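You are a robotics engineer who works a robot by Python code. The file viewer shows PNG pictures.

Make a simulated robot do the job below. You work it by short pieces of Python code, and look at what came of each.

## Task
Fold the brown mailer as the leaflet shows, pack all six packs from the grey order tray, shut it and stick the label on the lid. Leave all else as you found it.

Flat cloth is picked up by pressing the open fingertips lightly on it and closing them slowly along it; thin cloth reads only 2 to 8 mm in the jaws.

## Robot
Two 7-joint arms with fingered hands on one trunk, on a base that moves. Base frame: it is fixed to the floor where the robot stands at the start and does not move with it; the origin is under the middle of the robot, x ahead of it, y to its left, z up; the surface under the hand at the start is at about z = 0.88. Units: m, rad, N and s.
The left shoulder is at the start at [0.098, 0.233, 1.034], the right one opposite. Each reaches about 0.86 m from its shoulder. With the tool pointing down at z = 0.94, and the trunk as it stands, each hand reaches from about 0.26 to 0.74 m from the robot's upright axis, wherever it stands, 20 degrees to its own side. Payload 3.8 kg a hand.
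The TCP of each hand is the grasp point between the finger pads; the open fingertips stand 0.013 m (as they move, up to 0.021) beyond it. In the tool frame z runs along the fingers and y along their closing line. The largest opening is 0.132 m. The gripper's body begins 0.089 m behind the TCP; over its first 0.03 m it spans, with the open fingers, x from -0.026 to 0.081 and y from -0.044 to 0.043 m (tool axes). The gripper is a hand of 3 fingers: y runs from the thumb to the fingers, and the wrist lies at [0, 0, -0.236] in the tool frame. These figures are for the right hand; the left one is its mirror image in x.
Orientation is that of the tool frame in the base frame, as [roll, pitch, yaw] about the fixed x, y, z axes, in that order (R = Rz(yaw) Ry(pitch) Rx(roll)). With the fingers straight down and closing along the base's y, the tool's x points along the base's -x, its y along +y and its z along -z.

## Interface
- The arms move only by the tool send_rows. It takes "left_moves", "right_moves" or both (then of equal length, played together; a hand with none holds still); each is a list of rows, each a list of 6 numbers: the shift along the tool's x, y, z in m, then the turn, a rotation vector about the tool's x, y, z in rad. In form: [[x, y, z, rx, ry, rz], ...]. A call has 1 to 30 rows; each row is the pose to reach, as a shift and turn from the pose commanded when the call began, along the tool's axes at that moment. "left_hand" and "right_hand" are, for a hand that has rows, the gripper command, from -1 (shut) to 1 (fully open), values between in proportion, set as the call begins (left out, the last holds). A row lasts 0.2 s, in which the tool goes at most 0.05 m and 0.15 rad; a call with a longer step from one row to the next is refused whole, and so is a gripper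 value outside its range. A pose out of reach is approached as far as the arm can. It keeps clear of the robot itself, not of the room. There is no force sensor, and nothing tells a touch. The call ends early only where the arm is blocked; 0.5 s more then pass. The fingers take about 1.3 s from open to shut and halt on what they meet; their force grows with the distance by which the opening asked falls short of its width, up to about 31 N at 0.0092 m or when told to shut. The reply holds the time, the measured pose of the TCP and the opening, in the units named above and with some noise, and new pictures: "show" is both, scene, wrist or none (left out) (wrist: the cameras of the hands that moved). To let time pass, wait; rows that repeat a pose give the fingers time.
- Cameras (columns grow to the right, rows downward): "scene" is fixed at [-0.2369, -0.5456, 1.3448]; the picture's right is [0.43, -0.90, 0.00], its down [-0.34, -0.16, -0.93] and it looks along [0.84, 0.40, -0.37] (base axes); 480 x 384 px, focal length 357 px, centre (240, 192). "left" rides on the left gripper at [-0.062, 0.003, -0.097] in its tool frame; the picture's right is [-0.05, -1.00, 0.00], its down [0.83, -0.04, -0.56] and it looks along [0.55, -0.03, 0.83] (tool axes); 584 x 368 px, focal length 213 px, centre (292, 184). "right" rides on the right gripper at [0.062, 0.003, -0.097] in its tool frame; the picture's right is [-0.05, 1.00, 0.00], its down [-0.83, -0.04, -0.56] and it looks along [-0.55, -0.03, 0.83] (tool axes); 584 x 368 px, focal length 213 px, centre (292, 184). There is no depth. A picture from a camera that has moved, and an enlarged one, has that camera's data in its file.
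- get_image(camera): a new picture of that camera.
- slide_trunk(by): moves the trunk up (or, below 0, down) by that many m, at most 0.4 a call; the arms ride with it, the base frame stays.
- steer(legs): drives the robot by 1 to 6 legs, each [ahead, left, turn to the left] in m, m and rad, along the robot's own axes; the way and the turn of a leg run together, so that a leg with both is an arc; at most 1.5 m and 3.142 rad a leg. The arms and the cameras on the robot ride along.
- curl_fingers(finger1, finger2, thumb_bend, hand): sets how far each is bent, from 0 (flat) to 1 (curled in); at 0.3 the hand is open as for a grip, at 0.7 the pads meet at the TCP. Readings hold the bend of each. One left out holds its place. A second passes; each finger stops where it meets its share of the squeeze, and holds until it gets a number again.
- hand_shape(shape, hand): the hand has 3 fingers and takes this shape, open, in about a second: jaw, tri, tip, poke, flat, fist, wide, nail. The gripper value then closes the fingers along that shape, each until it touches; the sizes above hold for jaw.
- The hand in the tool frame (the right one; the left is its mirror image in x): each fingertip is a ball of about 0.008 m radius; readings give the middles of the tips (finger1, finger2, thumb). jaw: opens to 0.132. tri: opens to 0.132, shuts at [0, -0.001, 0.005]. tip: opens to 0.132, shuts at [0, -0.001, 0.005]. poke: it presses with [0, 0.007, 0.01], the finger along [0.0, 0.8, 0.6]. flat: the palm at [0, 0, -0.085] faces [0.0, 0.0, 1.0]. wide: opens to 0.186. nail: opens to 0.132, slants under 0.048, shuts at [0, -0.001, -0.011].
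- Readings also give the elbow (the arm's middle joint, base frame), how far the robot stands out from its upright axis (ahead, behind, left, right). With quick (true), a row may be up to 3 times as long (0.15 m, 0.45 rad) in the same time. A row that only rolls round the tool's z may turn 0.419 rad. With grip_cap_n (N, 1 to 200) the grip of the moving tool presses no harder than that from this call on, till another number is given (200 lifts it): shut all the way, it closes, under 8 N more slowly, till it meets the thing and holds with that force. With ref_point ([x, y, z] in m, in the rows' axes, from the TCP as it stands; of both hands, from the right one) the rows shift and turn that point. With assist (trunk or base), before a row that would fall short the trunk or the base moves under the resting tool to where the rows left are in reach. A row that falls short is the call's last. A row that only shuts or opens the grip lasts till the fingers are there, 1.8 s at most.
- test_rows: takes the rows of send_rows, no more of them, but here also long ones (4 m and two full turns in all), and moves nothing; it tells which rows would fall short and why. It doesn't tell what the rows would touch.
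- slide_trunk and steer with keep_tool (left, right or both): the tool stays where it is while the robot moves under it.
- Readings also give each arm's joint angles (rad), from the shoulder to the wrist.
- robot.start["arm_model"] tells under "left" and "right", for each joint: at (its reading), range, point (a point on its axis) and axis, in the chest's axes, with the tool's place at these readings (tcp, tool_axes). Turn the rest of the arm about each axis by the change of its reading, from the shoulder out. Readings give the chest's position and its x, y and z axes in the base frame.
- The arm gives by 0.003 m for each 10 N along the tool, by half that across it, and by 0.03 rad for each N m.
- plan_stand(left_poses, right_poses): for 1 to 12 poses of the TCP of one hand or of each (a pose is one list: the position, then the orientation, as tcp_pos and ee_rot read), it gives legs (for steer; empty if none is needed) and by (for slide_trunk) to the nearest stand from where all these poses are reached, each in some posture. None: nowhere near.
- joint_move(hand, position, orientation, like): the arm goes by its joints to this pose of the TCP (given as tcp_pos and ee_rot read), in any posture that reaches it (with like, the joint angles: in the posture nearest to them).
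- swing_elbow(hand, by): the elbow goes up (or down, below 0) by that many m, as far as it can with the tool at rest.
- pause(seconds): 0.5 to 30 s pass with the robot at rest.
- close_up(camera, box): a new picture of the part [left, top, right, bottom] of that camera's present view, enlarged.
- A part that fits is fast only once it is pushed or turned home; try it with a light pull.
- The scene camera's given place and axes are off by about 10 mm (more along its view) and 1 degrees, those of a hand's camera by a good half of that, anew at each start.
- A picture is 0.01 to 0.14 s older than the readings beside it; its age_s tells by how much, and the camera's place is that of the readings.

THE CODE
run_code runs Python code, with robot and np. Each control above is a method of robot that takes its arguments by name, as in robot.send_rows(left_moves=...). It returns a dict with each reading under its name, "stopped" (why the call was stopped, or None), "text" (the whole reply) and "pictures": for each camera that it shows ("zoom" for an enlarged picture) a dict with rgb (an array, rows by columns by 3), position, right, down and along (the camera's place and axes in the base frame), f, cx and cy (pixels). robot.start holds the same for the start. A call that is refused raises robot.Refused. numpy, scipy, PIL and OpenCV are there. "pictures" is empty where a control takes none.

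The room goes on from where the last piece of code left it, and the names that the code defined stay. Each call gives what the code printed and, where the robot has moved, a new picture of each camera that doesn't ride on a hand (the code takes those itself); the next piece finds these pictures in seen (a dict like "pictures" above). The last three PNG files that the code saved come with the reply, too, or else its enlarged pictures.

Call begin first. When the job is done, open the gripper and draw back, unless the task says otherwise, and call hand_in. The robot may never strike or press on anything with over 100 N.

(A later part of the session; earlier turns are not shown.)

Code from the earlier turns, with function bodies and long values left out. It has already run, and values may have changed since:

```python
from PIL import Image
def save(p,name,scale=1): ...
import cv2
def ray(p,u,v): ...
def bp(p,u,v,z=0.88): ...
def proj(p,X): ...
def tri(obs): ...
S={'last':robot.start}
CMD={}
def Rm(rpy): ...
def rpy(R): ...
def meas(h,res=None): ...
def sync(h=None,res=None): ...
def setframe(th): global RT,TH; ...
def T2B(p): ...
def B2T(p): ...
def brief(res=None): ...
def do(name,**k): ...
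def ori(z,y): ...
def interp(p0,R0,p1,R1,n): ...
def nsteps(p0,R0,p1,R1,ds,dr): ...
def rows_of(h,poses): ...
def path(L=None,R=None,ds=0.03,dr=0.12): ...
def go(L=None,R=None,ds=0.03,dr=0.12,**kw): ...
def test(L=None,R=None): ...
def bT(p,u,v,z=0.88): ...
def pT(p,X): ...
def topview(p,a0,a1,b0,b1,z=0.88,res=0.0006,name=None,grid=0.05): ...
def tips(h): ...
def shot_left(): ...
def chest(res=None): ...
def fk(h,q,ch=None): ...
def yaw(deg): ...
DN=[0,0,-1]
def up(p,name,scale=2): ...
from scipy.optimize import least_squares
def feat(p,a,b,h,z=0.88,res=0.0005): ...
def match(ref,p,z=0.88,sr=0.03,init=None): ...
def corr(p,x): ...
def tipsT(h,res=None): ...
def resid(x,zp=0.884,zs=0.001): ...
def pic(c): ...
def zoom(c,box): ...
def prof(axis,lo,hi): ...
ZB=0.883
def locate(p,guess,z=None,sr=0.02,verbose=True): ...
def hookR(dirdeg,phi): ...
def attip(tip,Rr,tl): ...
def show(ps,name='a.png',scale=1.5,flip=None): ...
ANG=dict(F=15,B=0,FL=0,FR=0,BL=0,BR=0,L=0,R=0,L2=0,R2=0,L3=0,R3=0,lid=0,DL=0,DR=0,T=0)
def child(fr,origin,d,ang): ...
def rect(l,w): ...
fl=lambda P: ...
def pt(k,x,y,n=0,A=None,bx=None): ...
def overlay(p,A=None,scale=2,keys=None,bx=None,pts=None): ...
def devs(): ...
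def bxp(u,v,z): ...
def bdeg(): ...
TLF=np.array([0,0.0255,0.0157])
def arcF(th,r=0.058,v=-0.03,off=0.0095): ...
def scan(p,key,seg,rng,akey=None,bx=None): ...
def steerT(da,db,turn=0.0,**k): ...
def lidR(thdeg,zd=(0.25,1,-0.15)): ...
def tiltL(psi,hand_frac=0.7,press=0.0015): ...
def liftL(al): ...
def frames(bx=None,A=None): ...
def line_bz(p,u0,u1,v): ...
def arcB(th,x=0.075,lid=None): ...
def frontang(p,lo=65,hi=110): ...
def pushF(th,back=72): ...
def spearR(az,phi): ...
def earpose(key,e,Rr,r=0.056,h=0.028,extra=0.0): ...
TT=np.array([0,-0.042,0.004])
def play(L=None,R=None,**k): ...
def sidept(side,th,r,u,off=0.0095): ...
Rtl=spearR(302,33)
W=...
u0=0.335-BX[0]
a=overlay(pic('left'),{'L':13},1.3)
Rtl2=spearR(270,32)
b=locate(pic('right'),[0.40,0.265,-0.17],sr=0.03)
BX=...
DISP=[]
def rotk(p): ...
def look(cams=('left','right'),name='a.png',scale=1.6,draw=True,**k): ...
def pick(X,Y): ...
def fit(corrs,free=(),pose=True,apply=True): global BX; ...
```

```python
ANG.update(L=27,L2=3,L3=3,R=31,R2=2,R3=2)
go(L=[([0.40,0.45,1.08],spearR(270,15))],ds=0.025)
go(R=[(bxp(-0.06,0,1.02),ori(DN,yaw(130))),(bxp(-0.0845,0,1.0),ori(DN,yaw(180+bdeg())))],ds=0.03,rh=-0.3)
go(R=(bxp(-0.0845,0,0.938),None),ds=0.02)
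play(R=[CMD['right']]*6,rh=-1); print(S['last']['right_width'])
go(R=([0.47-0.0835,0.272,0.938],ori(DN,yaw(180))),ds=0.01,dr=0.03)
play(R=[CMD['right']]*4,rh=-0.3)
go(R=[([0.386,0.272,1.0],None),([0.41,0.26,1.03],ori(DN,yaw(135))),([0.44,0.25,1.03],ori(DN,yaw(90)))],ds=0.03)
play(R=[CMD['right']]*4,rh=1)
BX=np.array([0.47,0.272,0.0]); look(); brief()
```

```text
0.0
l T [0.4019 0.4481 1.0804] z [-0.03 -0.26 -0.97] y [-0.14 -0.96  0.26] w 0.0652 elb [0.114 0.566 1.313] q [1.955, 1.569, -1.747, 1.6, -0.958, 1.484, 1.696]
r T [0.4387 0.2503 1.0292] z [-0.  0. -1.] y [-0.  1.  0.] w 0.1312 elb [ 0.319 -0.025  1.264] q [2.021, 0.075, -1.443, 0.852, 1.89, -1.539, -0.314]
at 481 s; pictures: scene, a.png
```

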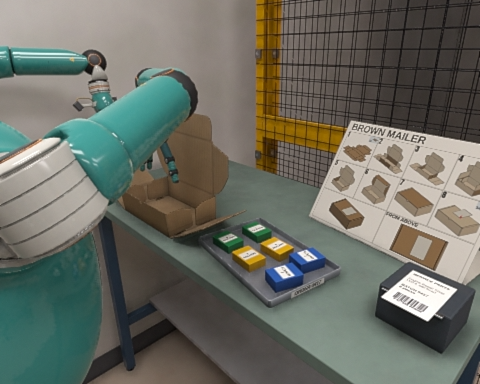

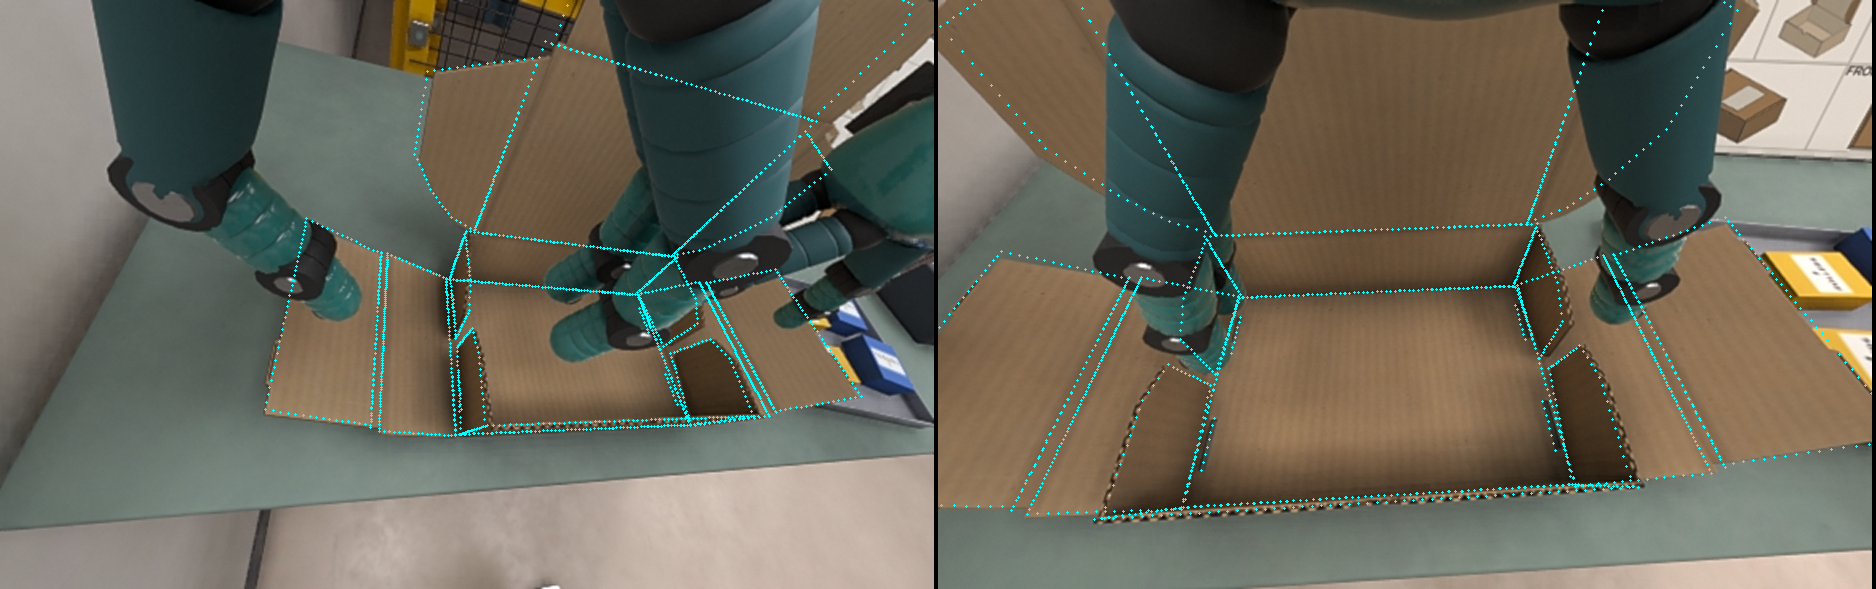

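```python
BX=np.array([0.469,0.272,0.0])
TT3=np.array([0,-0.032,0.004])
Rt=spearR(90,33)
go(R=[([0.45,0.10,1.06],spearR(90,15)),attip(sidept('R',30,0.19,0)+[0,0,0.03],Rt,TT3)],ds=0.03,rh=-0.3)
do('hand_shape',shape='flat',hand='left'); do('pause',seconds=1)
Rhl=ori([0.08,0,-1],yaw(270))
go(L=[([0.44,0.36,1.05],Rhl),attip(bxp(-0.002,0.045,0.92),Rhl,TLF)],ds=0.03)
for zz in (0.894,0.890,0.886):
    go(L=attip(bxp(-0.002,0.045,zz),Rhl,TLF),ds=0.008); print(zz,*devs(),tips('left')[:2].ravel())
print(tips('right')); look(); brief()
```

```text
0.894 dL [-0.0002 -0.0019  0.0008] dR [-0.0018 -0.0008 -0.0006] [-0.0118  0.0239  0.0159  0.012   0.0241  0.0156]
0.89 dL [ 0.0005 -0.001   0.0026] dR [-0.0018 -0.0009 -0.0006] [-0.0118  0.0239  0.0159  0.012   0.0241  0.0156]
dev left [ 0.0005 -0.0013  0.0062] 0.011
0.886 dL [ 0.0005 -0.0013  0.0062] dR [-0.0003 -0.0013 -0.0023] [-0.0119  0.0236  0.0156  0.012   0.0241  0.0156]
[[ 0.0113  0.0317  0.005 ]
 [-0.0118  0.0307  0.005 ]
 [ 0.0002 -0.0318  0.0038]]
l T [0.4663 0.3412 0.9078] z [ 0.08 -0.01 -1.  ] y [ 0.   -1.    0.01] w 0.0002 elb [0.229 0.502 1.272] q [1.794, 1.15, -1.881, 1.724, -1.393, 1.031, 2.34]
r T [0.4687 0.0011 1.0168] z [-0.    0.54 -0.84] y [0.   0.84 0.54] w 0.0456 elb [ 0.306 -0.375  1.227] q [1.545, 1.145, -1.278, 1.827, 1.967, -1.012, -0.564]
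at 490 s; pictures: scene, a.png
```

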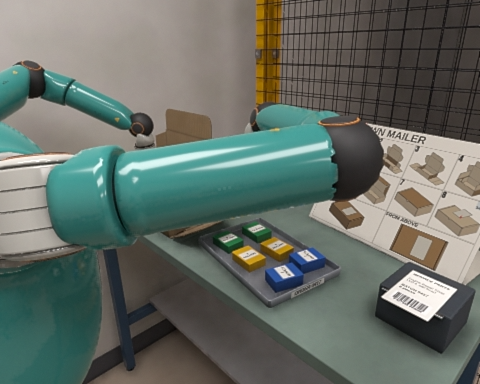

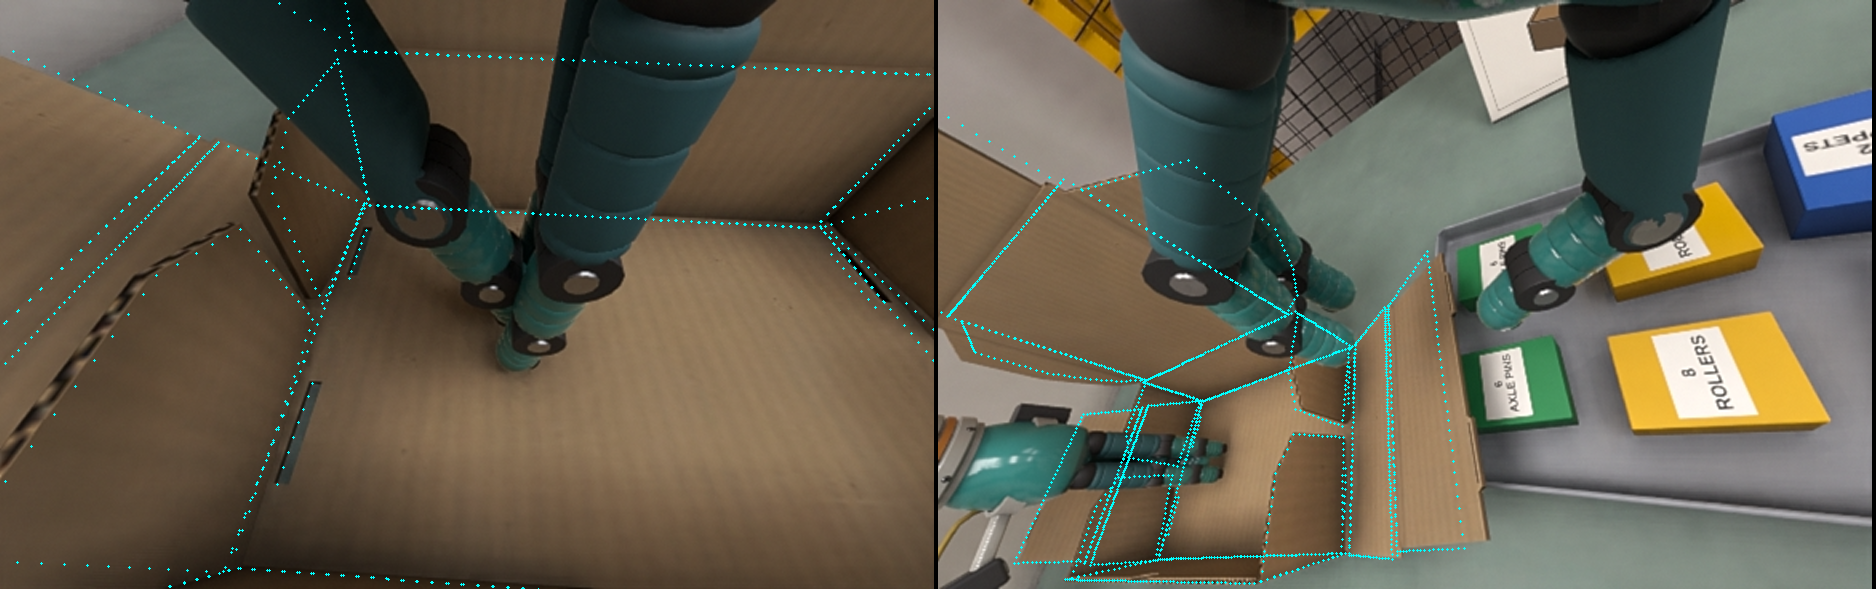

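```python
go(R=[attip(sidept('R',24,0.18,0),Rt,TT3),attip(sidept('R',25,0.137,0),Rt,TT3)],ds=0.015)
go(R=[attip(sidept('R',t,0.135,0),Rt,TT3) for t in range(30,76,5)],ds=0.015); print(*devs())
a=pic('right')
go(R=[attip(sidept('R',t,0.135,0),Rt,TT3) for t in range(80,96,5)],ds=0.015); print(*devs())
ANG.update(R=89,R2=6,R3=6)
look((pic('left'),pic('right'))); brief()
```

```text
dL [ 0.0007 -0.0034  0.0055] dR [-0.0031 -0.0016 -0.0014]
dL [ 0.0016 -0.0032  0.0048] dR [-0.0024 -0.001  -0.0021]
l T [0.4674 0.3393 0.9064] z [ 0.08 -0.01 -1.  ] y [ 0.   -1.    0.01] w 0.0002 elb [0.234 0.504 1.271] q [1.799, 1.15, -1.881, 1.728, -1.398, 1.031, 2.347]
r T [0.4666 0.1729 1.0355] z [-0.    0.54 -0.84] y [-0.    0.84  0.54] w 0.0452 elb [ 0.366 -0.237  1.238] q [1.738, 0.695, -1.325, 1.573, 1.859, -0.995, -0.295]
at 496 s; pictures: scene, a.png
```

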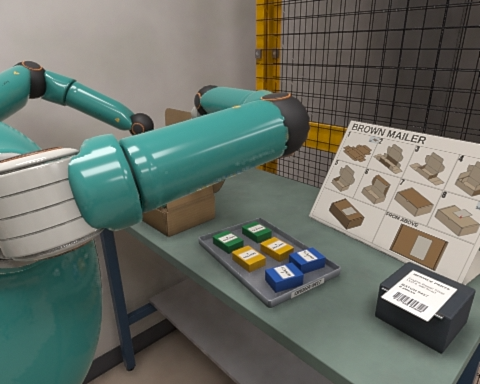

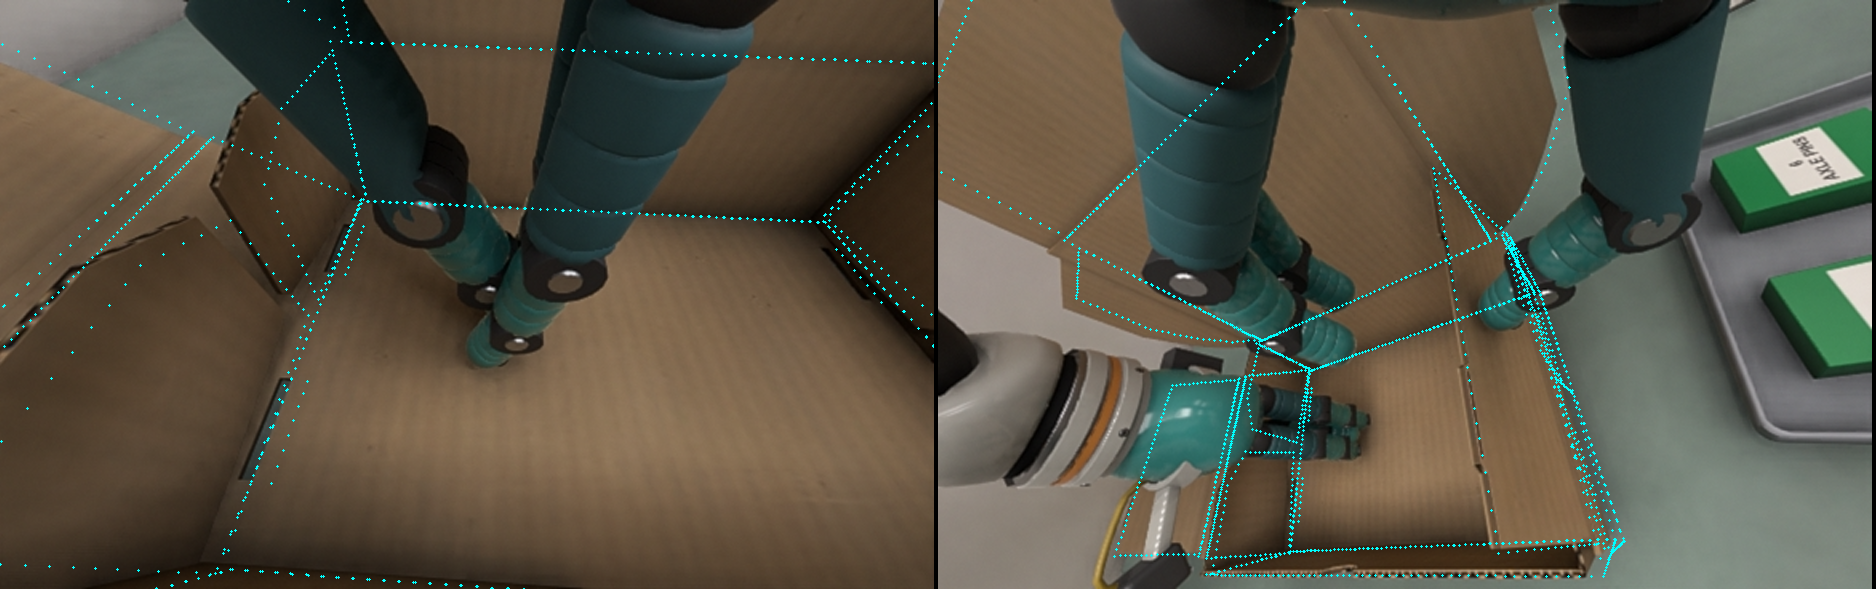

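```python
print(tips('left'),S['last']['left_bend'],tips('right'))
z1=zoom('right',[60,150,360,368]); z2=zoom('left',[0,20,300,260])
look((pic('right'),z1),draw=False,scale=1.6)
```

```text
[[-0.0115  0.0126  0.0147]
 [ 0.0119  0.0218  0.016 ]
 [-0.0002  0.0195  0.004 ]] [0.63, 0.57, 0.16] [[ 0.0113  0.0317  0.005 ]
 [-0.0118  0.0307  0.005 ]
 [ 0.0002 -0.0321  0.0045]]
at 496 s; pictures: a.png
```

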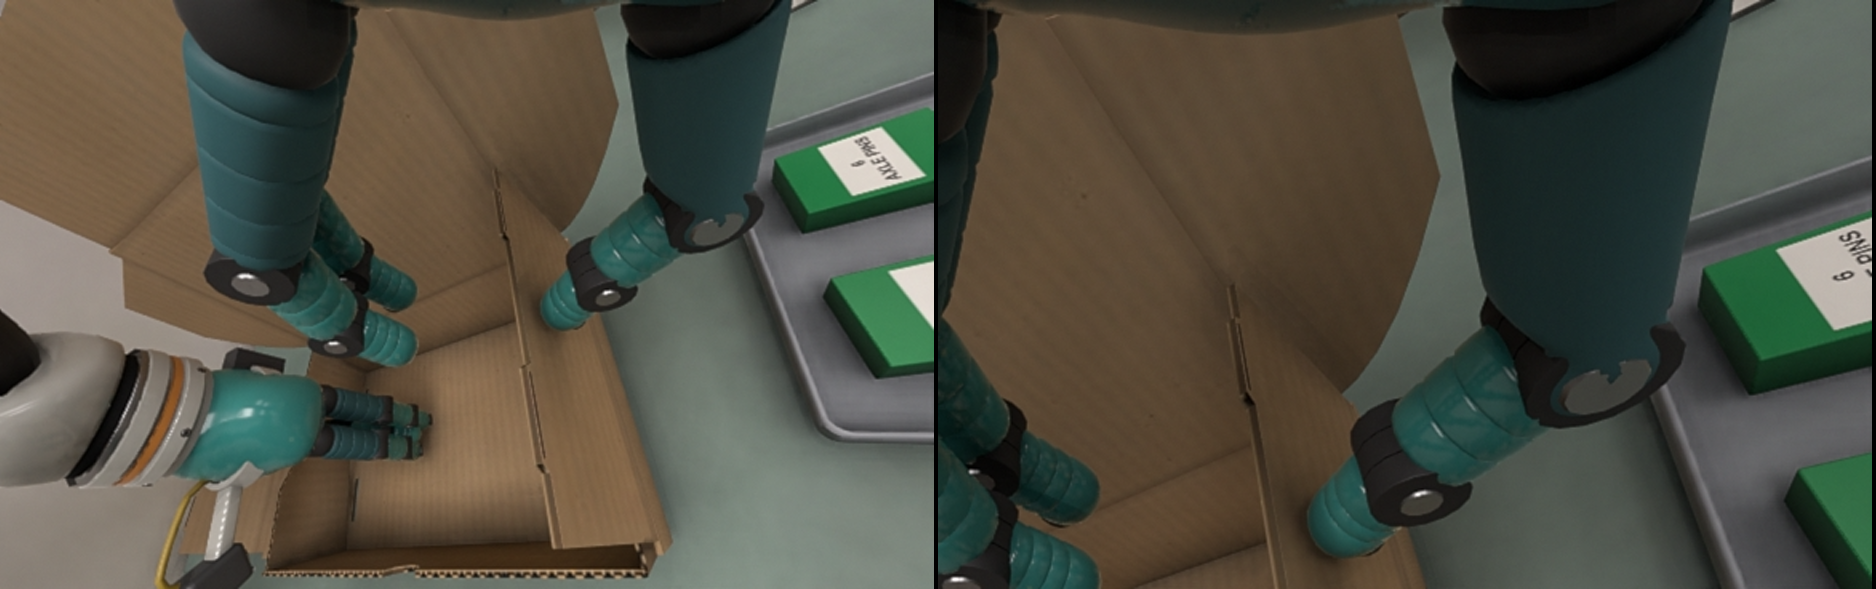

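```python
go(R=[attip(sidept('R',t,0.135,0),Rt,TT3) for t in range(90,49,-8)],ds=0.02)
go(L=[attip(bxp(-0.002,0.045,0.93),Rhl,TLF),(bxp(-0.01,0.045,1.01),ori(DN,yaw(260)))],ds=0.025)
do('hand_shape',shape='jaw',hand='left'); play(L=[CMD['left']]*4,lh=1)
go(L=[(bxp(-0.005,0.045,1.0),ori(DN,yaw(228)))],ds=0.025)
BX=np.array([0.470,0.278,0.0]); ANG.update(R=54,R2=3,R3=3)
look(); print(tips('left'))
```

```text
[[-0.0122  0.0736  0.005 ]
 [ 0.0118  0.0736  0.0058]
 [ 0.0002 -0.0743  0.0049]]
at 503 s; pictures: scene, a.png
```

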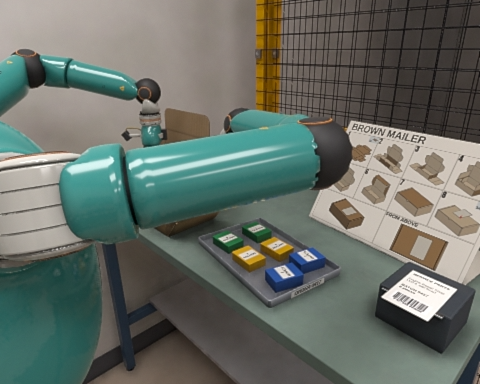

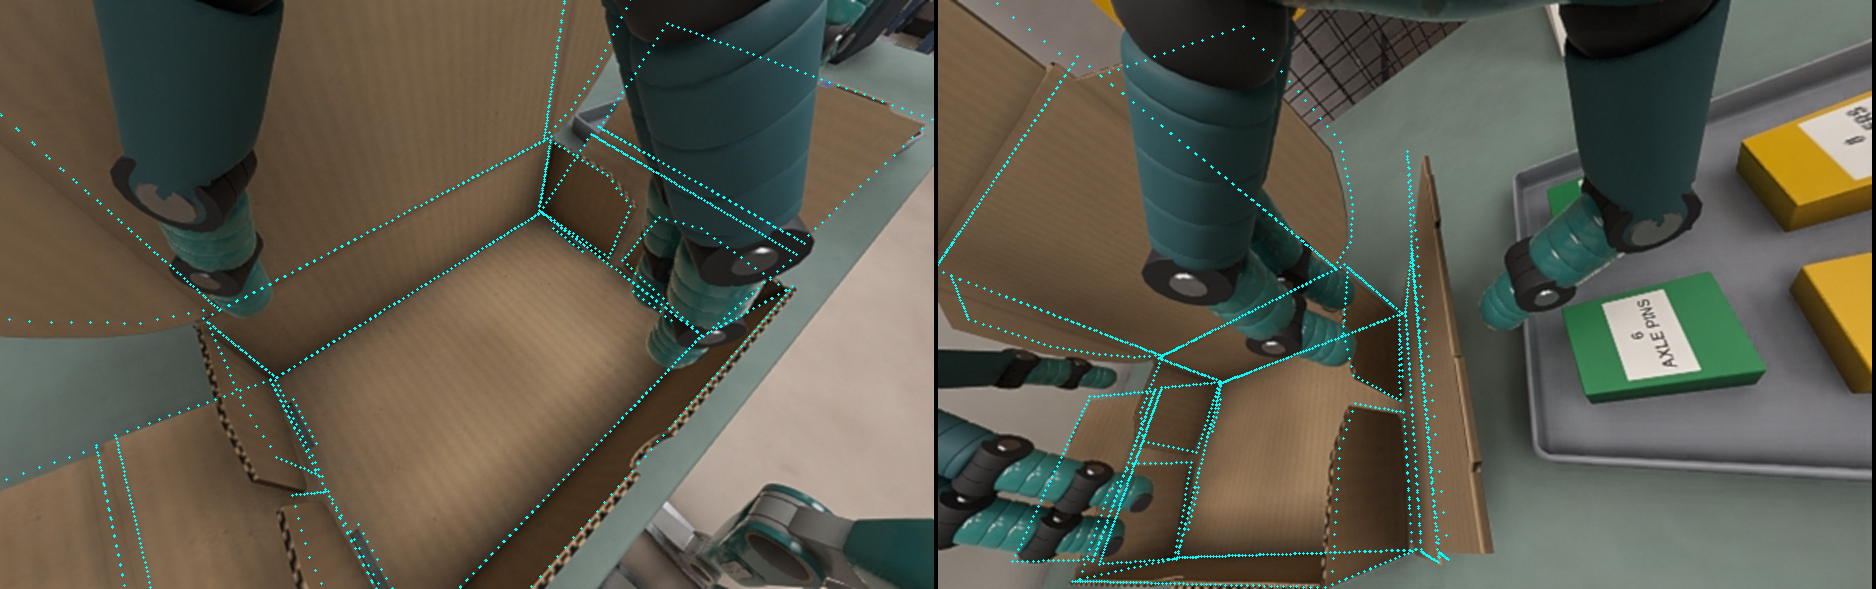

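```python
BX=np.array([0.470,0.279,0.0]); ANG.update(BL=78,FL=83,R=53,R2=0,R3=0)
go(L=[(bxp(-0.002,0.045,0.92),None)],ds=0.025); go(L=[(bxp(-0.002,0.045,0.888),None)],ds=0.008)
go(R=[attip(sidept('R',t,0.135,0),Rt,TT3) for t in range(56,93,6)],ds=0.015); print(*devs())
def innerpt(side,phi,r,off=0.0095,th=90,u=0.0):
    return pt(side+'3',r,u,-off,A={side:th,side+'2':phi/2,side+'3':phi/2})
go(R=[attip(innerpt('R',f,0.055),spearR(90,33-max(0,f-40)*0.3),TT3) for f in range(10,71,6)],ds=0.015); print(*devs())
ANG.update(R=90,R2=35,R3=35)
look(); print(tips('left'))
```

```text
dev left [ 0.0018 -0.0005  0.0051] 0.008
dL [ 0.002  -0.0006  0.0053] dR [-0.0018 -0.0021 -0.0011]
dL [ 0.002  -0.0007  0.0052] dR [-0.0031 -0.0008 -0.0005]
[[-0.0122  0.0736  0.005 ]
 [ 0.012   0.075   0.0042]
 [-0.0001 -0.0742  0.0045]]
at 511 s; pictures: scene, a.png
```

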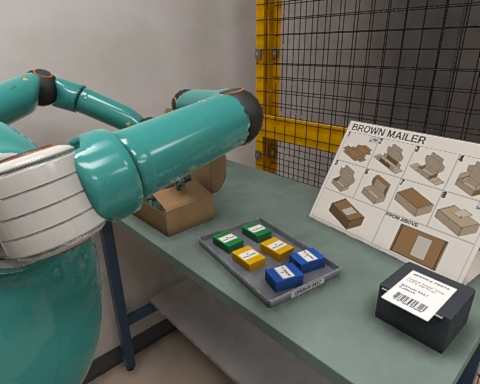

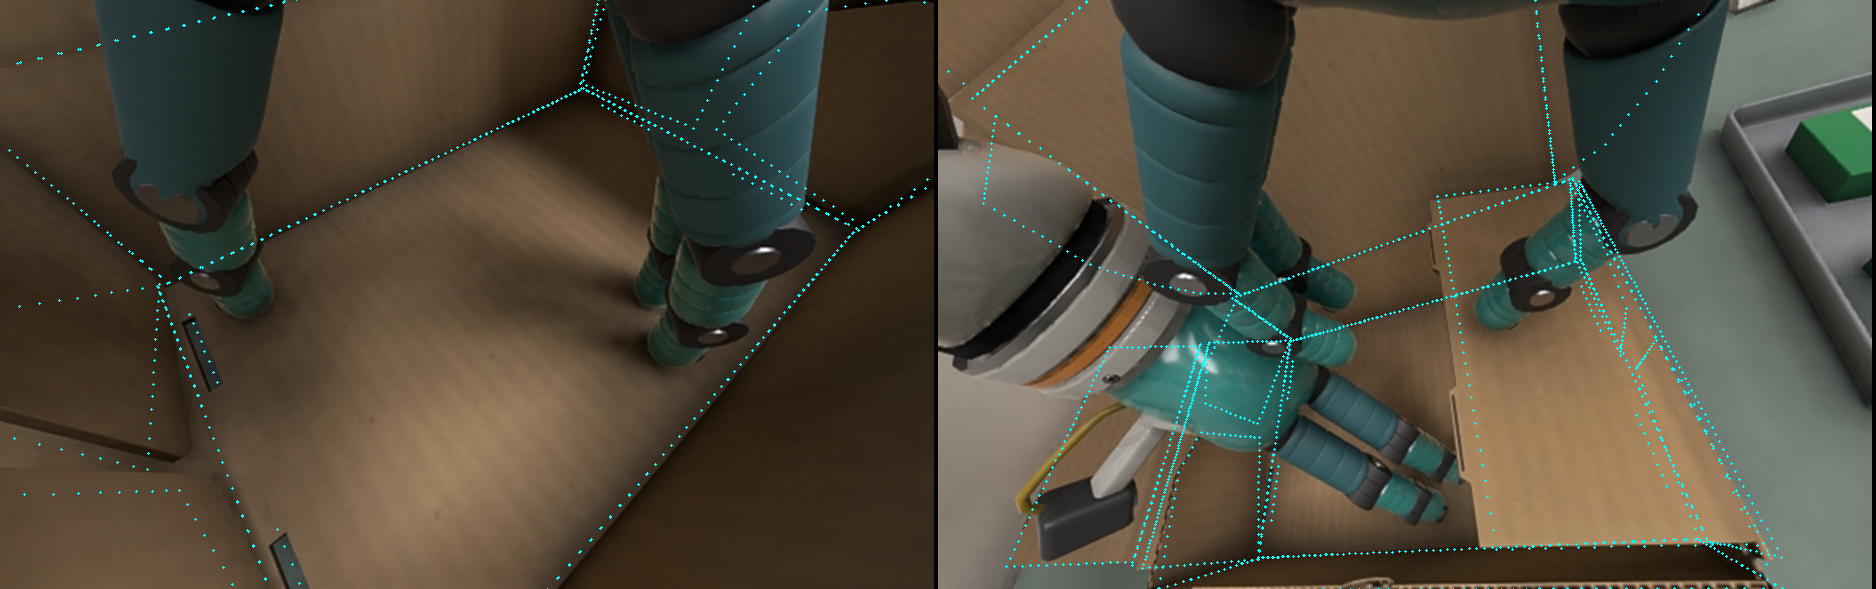

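```python
TT6=np.array([0,-0.022,0.004])
go(R=attip(innerpt('R',70,0.055),spearR(90,22),TT6),ds=0.003,rh=-0.6); print(tips('right'))
go(R=[attip(innerpt('R',f,0.055,off=0.0105),spearR(90,22-(f-70)*0.4),TT6) for f in range(76,101,6)],ds=0.015); print(*devs())
a=pic('right')
go(R=[attip(innerpt('R',f,0.055,off=0.0105),spearR(90,22-(f-70)*0.4),TT6) for f in range(106,125,6)],ds=0.015); print(*devs())
ANG.update(R=90,R2=62,R3=62)
look(); print(tips('right'))
```

```text
[[ 0.0121  0.0191  0.0046]
 [-0.0121  0.0187  0.0041]
 [ 0.0006 -0.0181  0.0024]]
dL [0.0014 0.0001 0.007 ] dR [-0.0019  0.0015  0.0012]
dev right [ 0.0014 -0.0038  0.0012] 0.019
dL [0.0016 0.0012 0.0049] dR [ 0.0014 -0.0038  0.0012]
[[ 0.0127  0.0191  0.0049]
 [-0.0122  0.0212  0.0051]
 [ 0.0003 -0.0209  0.003 ]]
at 516 s; pictures: scene, a.png
```

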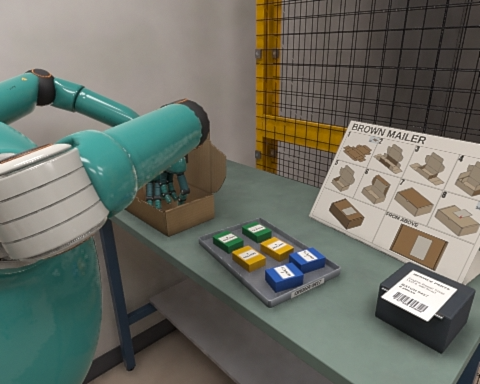

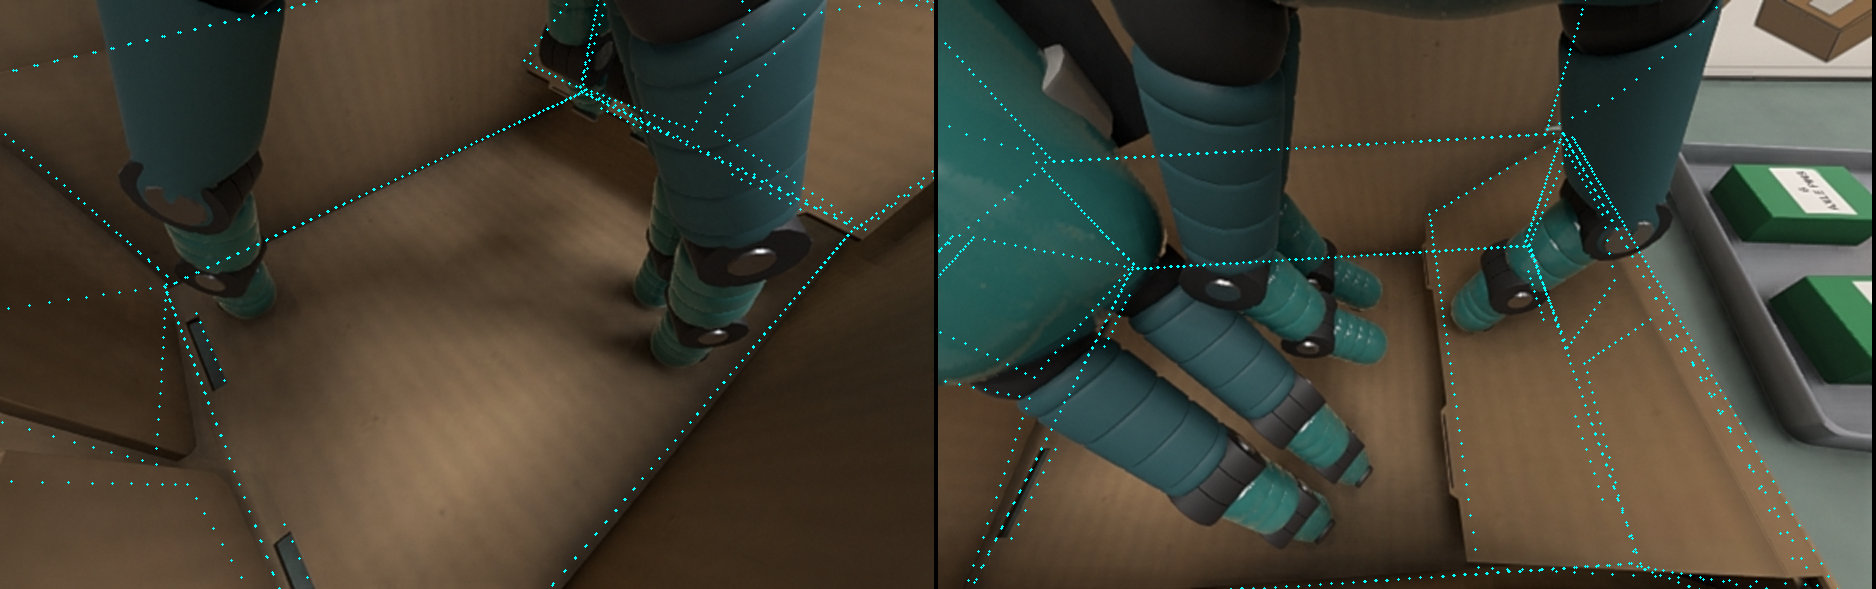

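```python
def wz(side,w,z,u=0.0):
    return bxp(u,(0.125-w)*(1 if side=='L' else -1),ZB-0.0015+z)
go(R=[attip(innerpt('R',f,0.055,off=0.0105),spearR(90,22-max(f-70,0)*0.4),TT6) for f in range(118,57,-8)],ds=0.02)
go(R=[attip(wz('R',w,z),spearR(90,25),TT6) for w,z in ((0.02,0.118),(-0.02,0.12),(-0.065,0.115))],ds=0.015,rh=-0.2)
go(R=[attip(wz('R',-0.09,0.14),spearR(90,25),TT6)],ds=0.02,rh=0.5)
ANG.update(R=54,R2=25,R3=25)
look(('right','scene'),scale=1.6); print(*devs())
```

```text
dL [ 0.0017 -0.0005  0.0054] dR [-0.0016  0.0001 -0.0022]
at 521 s; pictures: scene, a.png
```

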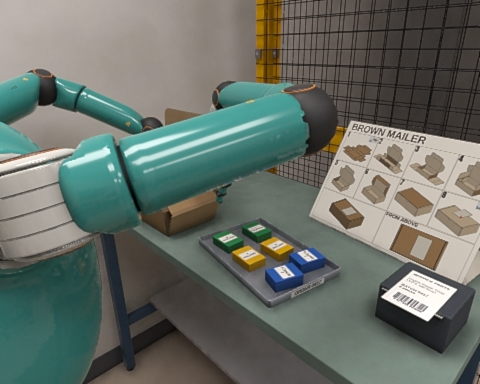

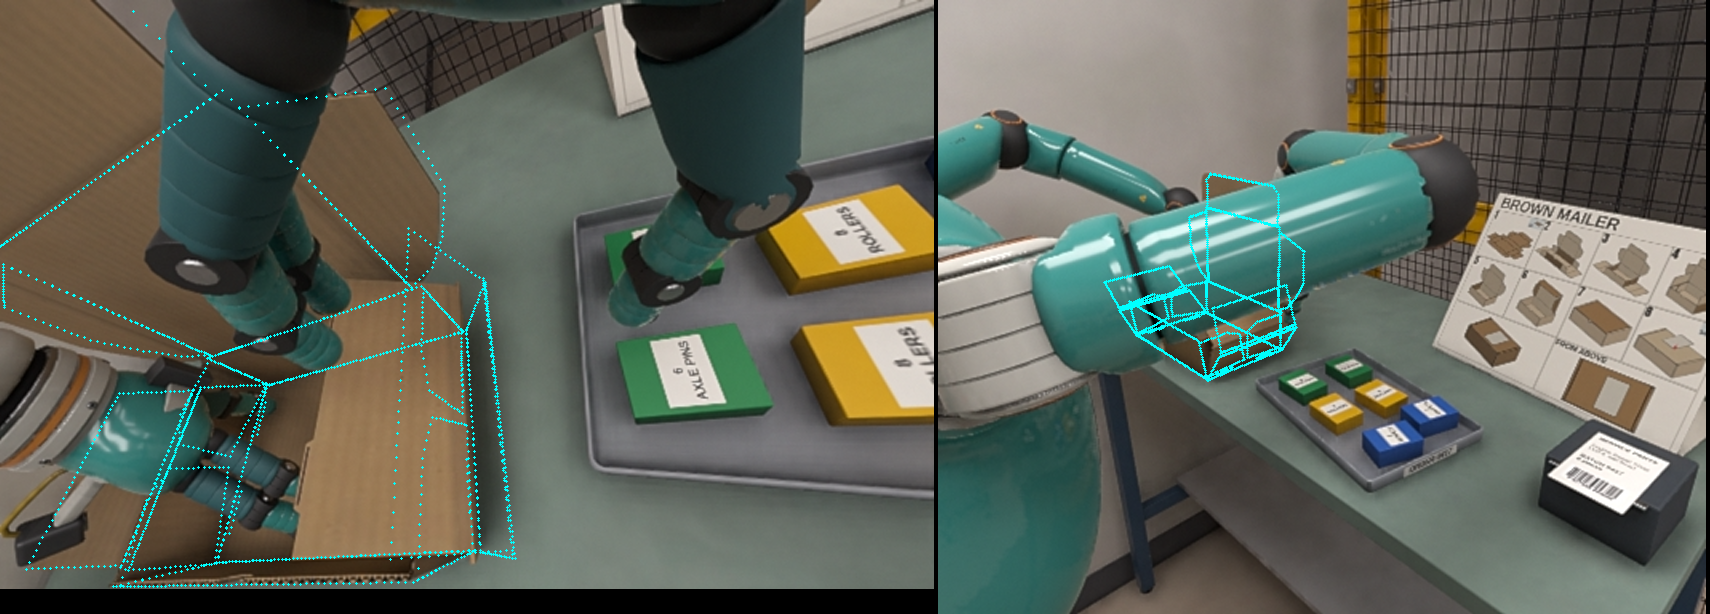

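```python
ANG.update(R=66,R2=35,R3=35)
fit([('R3',0.071,-0.074,293,557),('R',0.072,-0.08,473,564),('R',0.072,0.08,459,283),('R3',0.071,-0.024,302,441)],free=('R','R2','R3'),pose=False)
print(pt('R3',0.071,0)-wz('R',0,0),pt('R3',0,0)-wz('R',0,0))
z1=zoom('right',[250,0,450,200]); look((S['pics'][0],z1))
```

```text
fit [0.47  0.279] 0.0 {'R': 70.0, 'R2': 74.2, 'R3': 2.2} res [1.1 1.6 1.2 8.6]
[0.     0.0402 0.111 ] [ 0.     -0.0189  0.0718]
at 521 s; pictures: a.png
```

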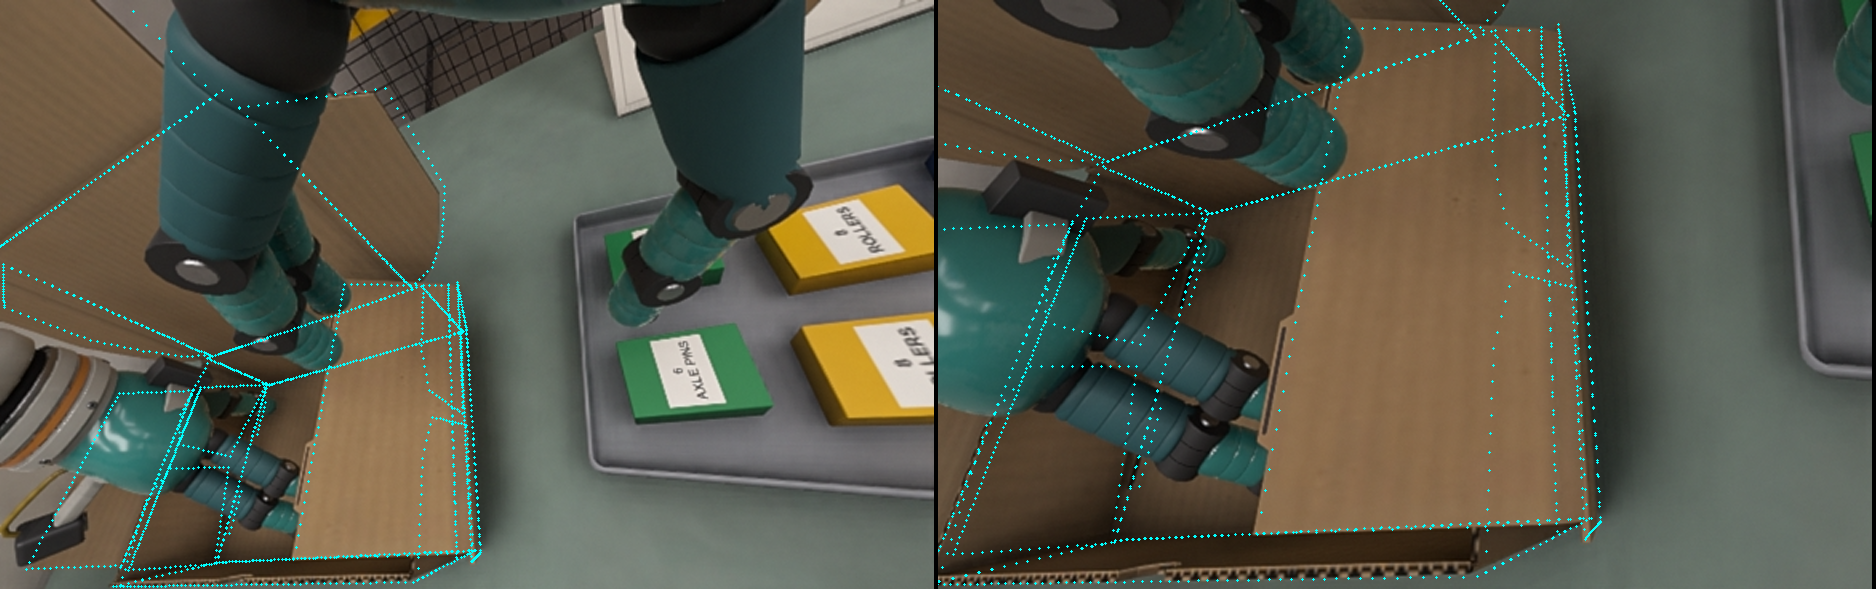

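```python
def straddle(side,Pt,Pf,u=0.0):
    a=wz(side,*Pt,u); b=wz(side,*Pf,u); d=b-a; dist=np.linalg.norm(d); y=d/dist
    ax=np.array(yaw(bdeg())); z=np.cross(ax,y); z=z if z[2]<0 else -z
    Rr=ori(z,y); g=float(np.clip((dist-0.0175)/0.066-1,-1,1))
    return attip((a+b)/2,Rr,[0,0,0.0045]),g
def sgo(side,Pt,Pf,ds=0.01,u=0.0,g=None):
    w,g0=straddle(side,Pt,Pf,u); g=g0 if g is None else g
    return go(R=w,ds=ds,dr=0.1,rh=g) if side=='R' else go(L=w,ds=ds,dr=0.1,lh=g)
def tipswz(side):
    h='right' if side=='R' else 'left'; o=wz(side,0,0); ew=wz(side,1,0)-o
    return np.c_[(tipsT(h)-o)@ew,tipsT(h)[:,2]-o[2]].round(4).tolist()
sgo('R',(-0.06,0.075),(0.015,0.15),ds=0.02)
sgo('R',(-0.042,0.048),(0.024,0.124),ds=0.015); print(tipswz('R'))
steps=[((-0.028,0.047),(0.036,0.116)),((-0.018,0.047),(0.05,0.106)),((-0.0095,0.047),(0.059,0.094)),((-0.009,0.047),(0.0625,0.078)),((-0.009,0.046),(0.062,0.062)),((-0.009,0.044),(0.058,0.05)),((-0.009,0.042),(0.052,0.040))]
for Pt,Pf in steps:
    sgo('R',Pt,Pf); print(Pt,Pf,tipswz('R'),B2T(meas('right')[0]-CMD['right'][0]))
ANG.update(R=90,R2=85,R3=50); look(('left','right'))
```

```text
[[0.0224, 0.1197], [0.022, 0.1198], [-0.0441, 0.0447]]
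(-0.028, 0.047) (0.036, 0.116) [[0.0342, 0.111], [0.0336, 0.1106], [-0.0304, 0.044]] [-0.0012 -0.0013 -0.003 ]
(-0.018, 0.047) (0.05, 0.106) [[0.0486, 0.1032], [0.0489, 0.1026], [-0.0197, 0.0447]] [-0.0012 -0.0009 -0.0019]
(-0.0095, 0.047) (0.059, 0.094) [[0.0475, 0.0871], [0.0478, 0.0861], [-0.0063, 0.0503]] [-0.0017 -0.002  -0.0017]
(-0.009, 0.047) (0.0625, 0.078) [[0.0606, 0.0756], [0.0597, 0.076], [-0.0085, 0.0455]] [-0.0022  0.0008 -0.0014]
(-0.009, 0.046) (0.062, 0.062) [[0.0624, 0.062], [0.0617, 0.0617], [-0.0095, 0.0452]] [-0.0014  0.0002  0.0003]
(-0.009, 0.044) (0.058, 0.05) [[0.0566, 0.0498], [0.0574, 0.0498], [-0.0098, 0.0453]] [-0.0013 -0.0002  0.0004]
(-0.009, 0.042) (0.052, 0.04) [[0.0486, 0.0387], [0.0488, 0.0381], [-0.0072, 0.0426]] [-0.0014 -0.0017 -0.0009]
at 530 s; pictures: scene, a.png
```

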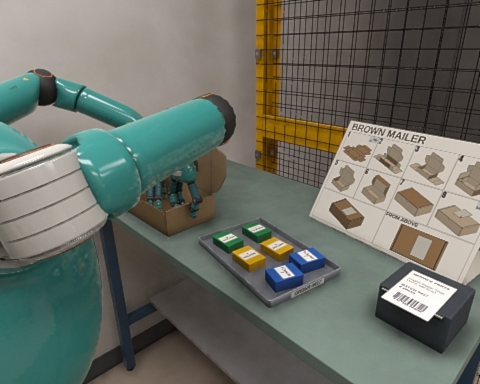

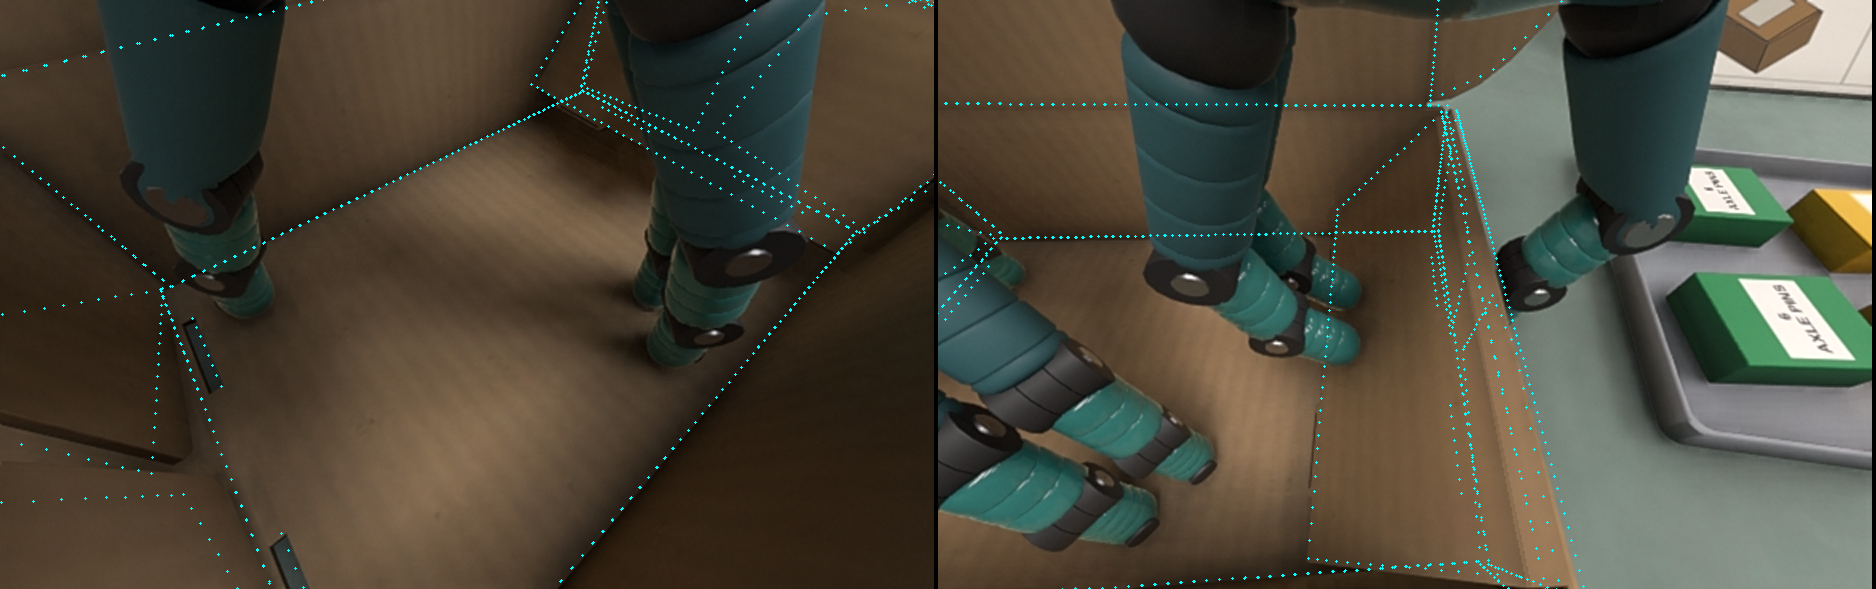

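```python
steps=[((-0.0095,0.038),(0.044,0.034)),((-0.0095,0.034),(0.035,0.030)),((-0.0095,0.031),(0.027,0.029))]
for Pt,Pf in steps:
    sgo('R',Pt,Pf); print(Pt,Pf,tipswz('R'),*devs())
ANG.update(R=90,R2=90,R3=75); look(('left','right'),draw=False)
```

```text
(-0.0095, 0.038) (0.044, 0.034) [[0.0413, 0.0329], [0.0409, 0.0325], [-0.0058, 0.0383]] dL [ 0.0016 -0.001   0.0053] dR [-0.0018 -0.0002 -0.0007]
(-0.0095, 0.034) (0.035, 0.03) [[0.0312, 0.0308], [0.0313, 0.0313], [-0.0061, 0.0366]] dL [ 0.0017 -0.0009  0.0054] dR [-0.0017 -0.001   0.0007]
(-0.0095, 0.031) (0.027, 0.029) [[0.0285, 0.0313], [0.0282, 0.0312], [-0.0058, 0.0351]] dL [ 0.0016 -0.0008  0.0055] dR [-0.0011  0.0018  0.002 ]
at 532 s; pictures: scene, a.png
```

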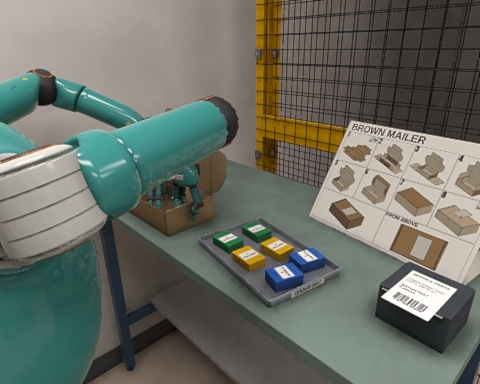

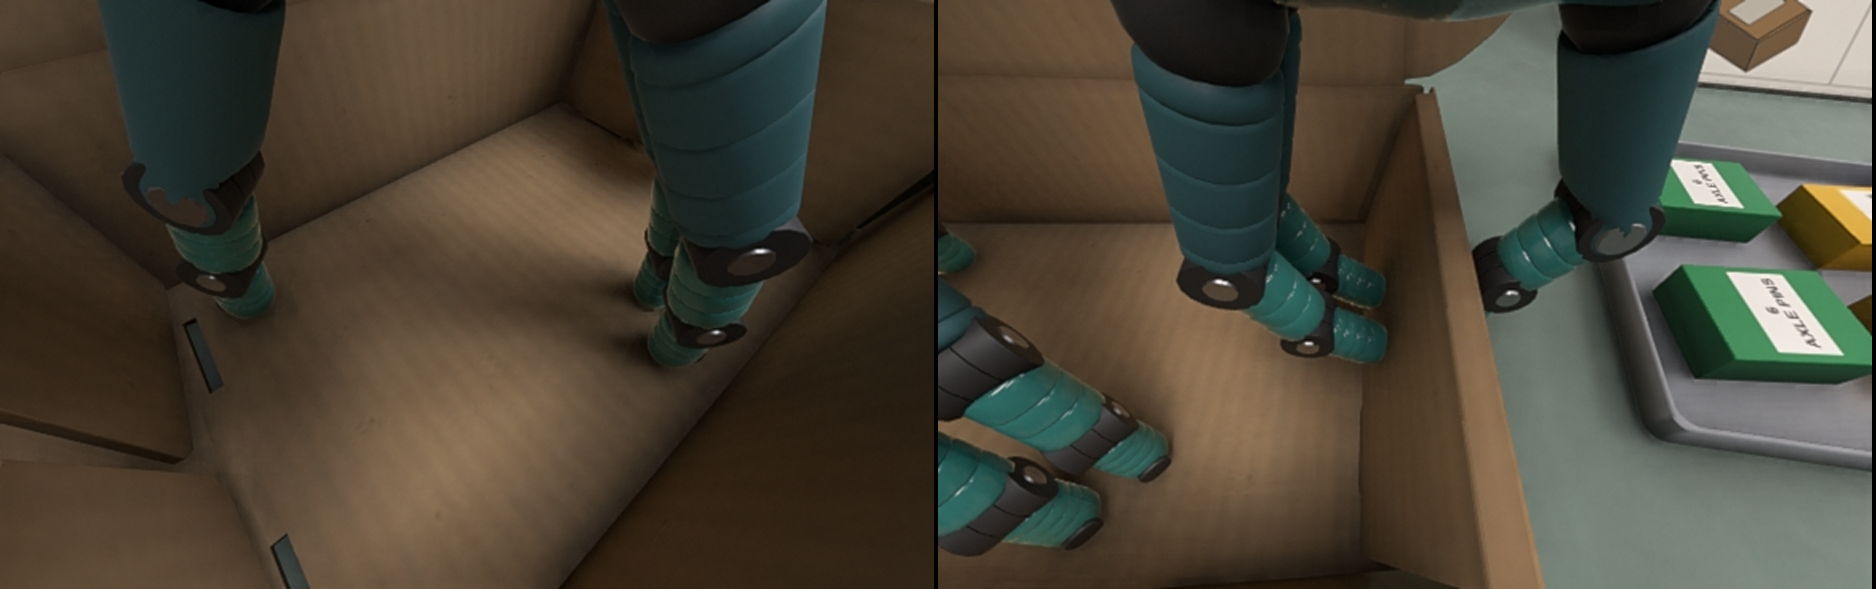

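```python
for Pt,Pf in [((-0.009,0.029),(0.021,0.028)),((-0.009,0.028),(0.016,0.028))]:
    sgo('R',Pt,Pf); play(R=[CMD['right']]*2); print(Pt,Pf,tipswz('R'),*devs())
look(('left','right'),draw=False)
```

```text
dev right [-0.001   0.0042  0.0026] 0.013
(-0.009, 0.029) (0.021, 0.028) [[0.0157, 0.0327], [0.0161, 0.0321], [-0.0051, 0.0343]] dL [ 0.0013 -0.0009  0.0054] dR [-0.0016 -0.0014  0.0011]
(-0.009, 0.028) (0.016, 0.028) [[0.015, 0.0308], [0.0146, 0.0318], [-0.0051, 0.0334]] dL [ 0.0014 -0.0007  0.0055] dR [-0.0012  0.0008  0.0019]
at 536 s; pictures: scene, a.png
```

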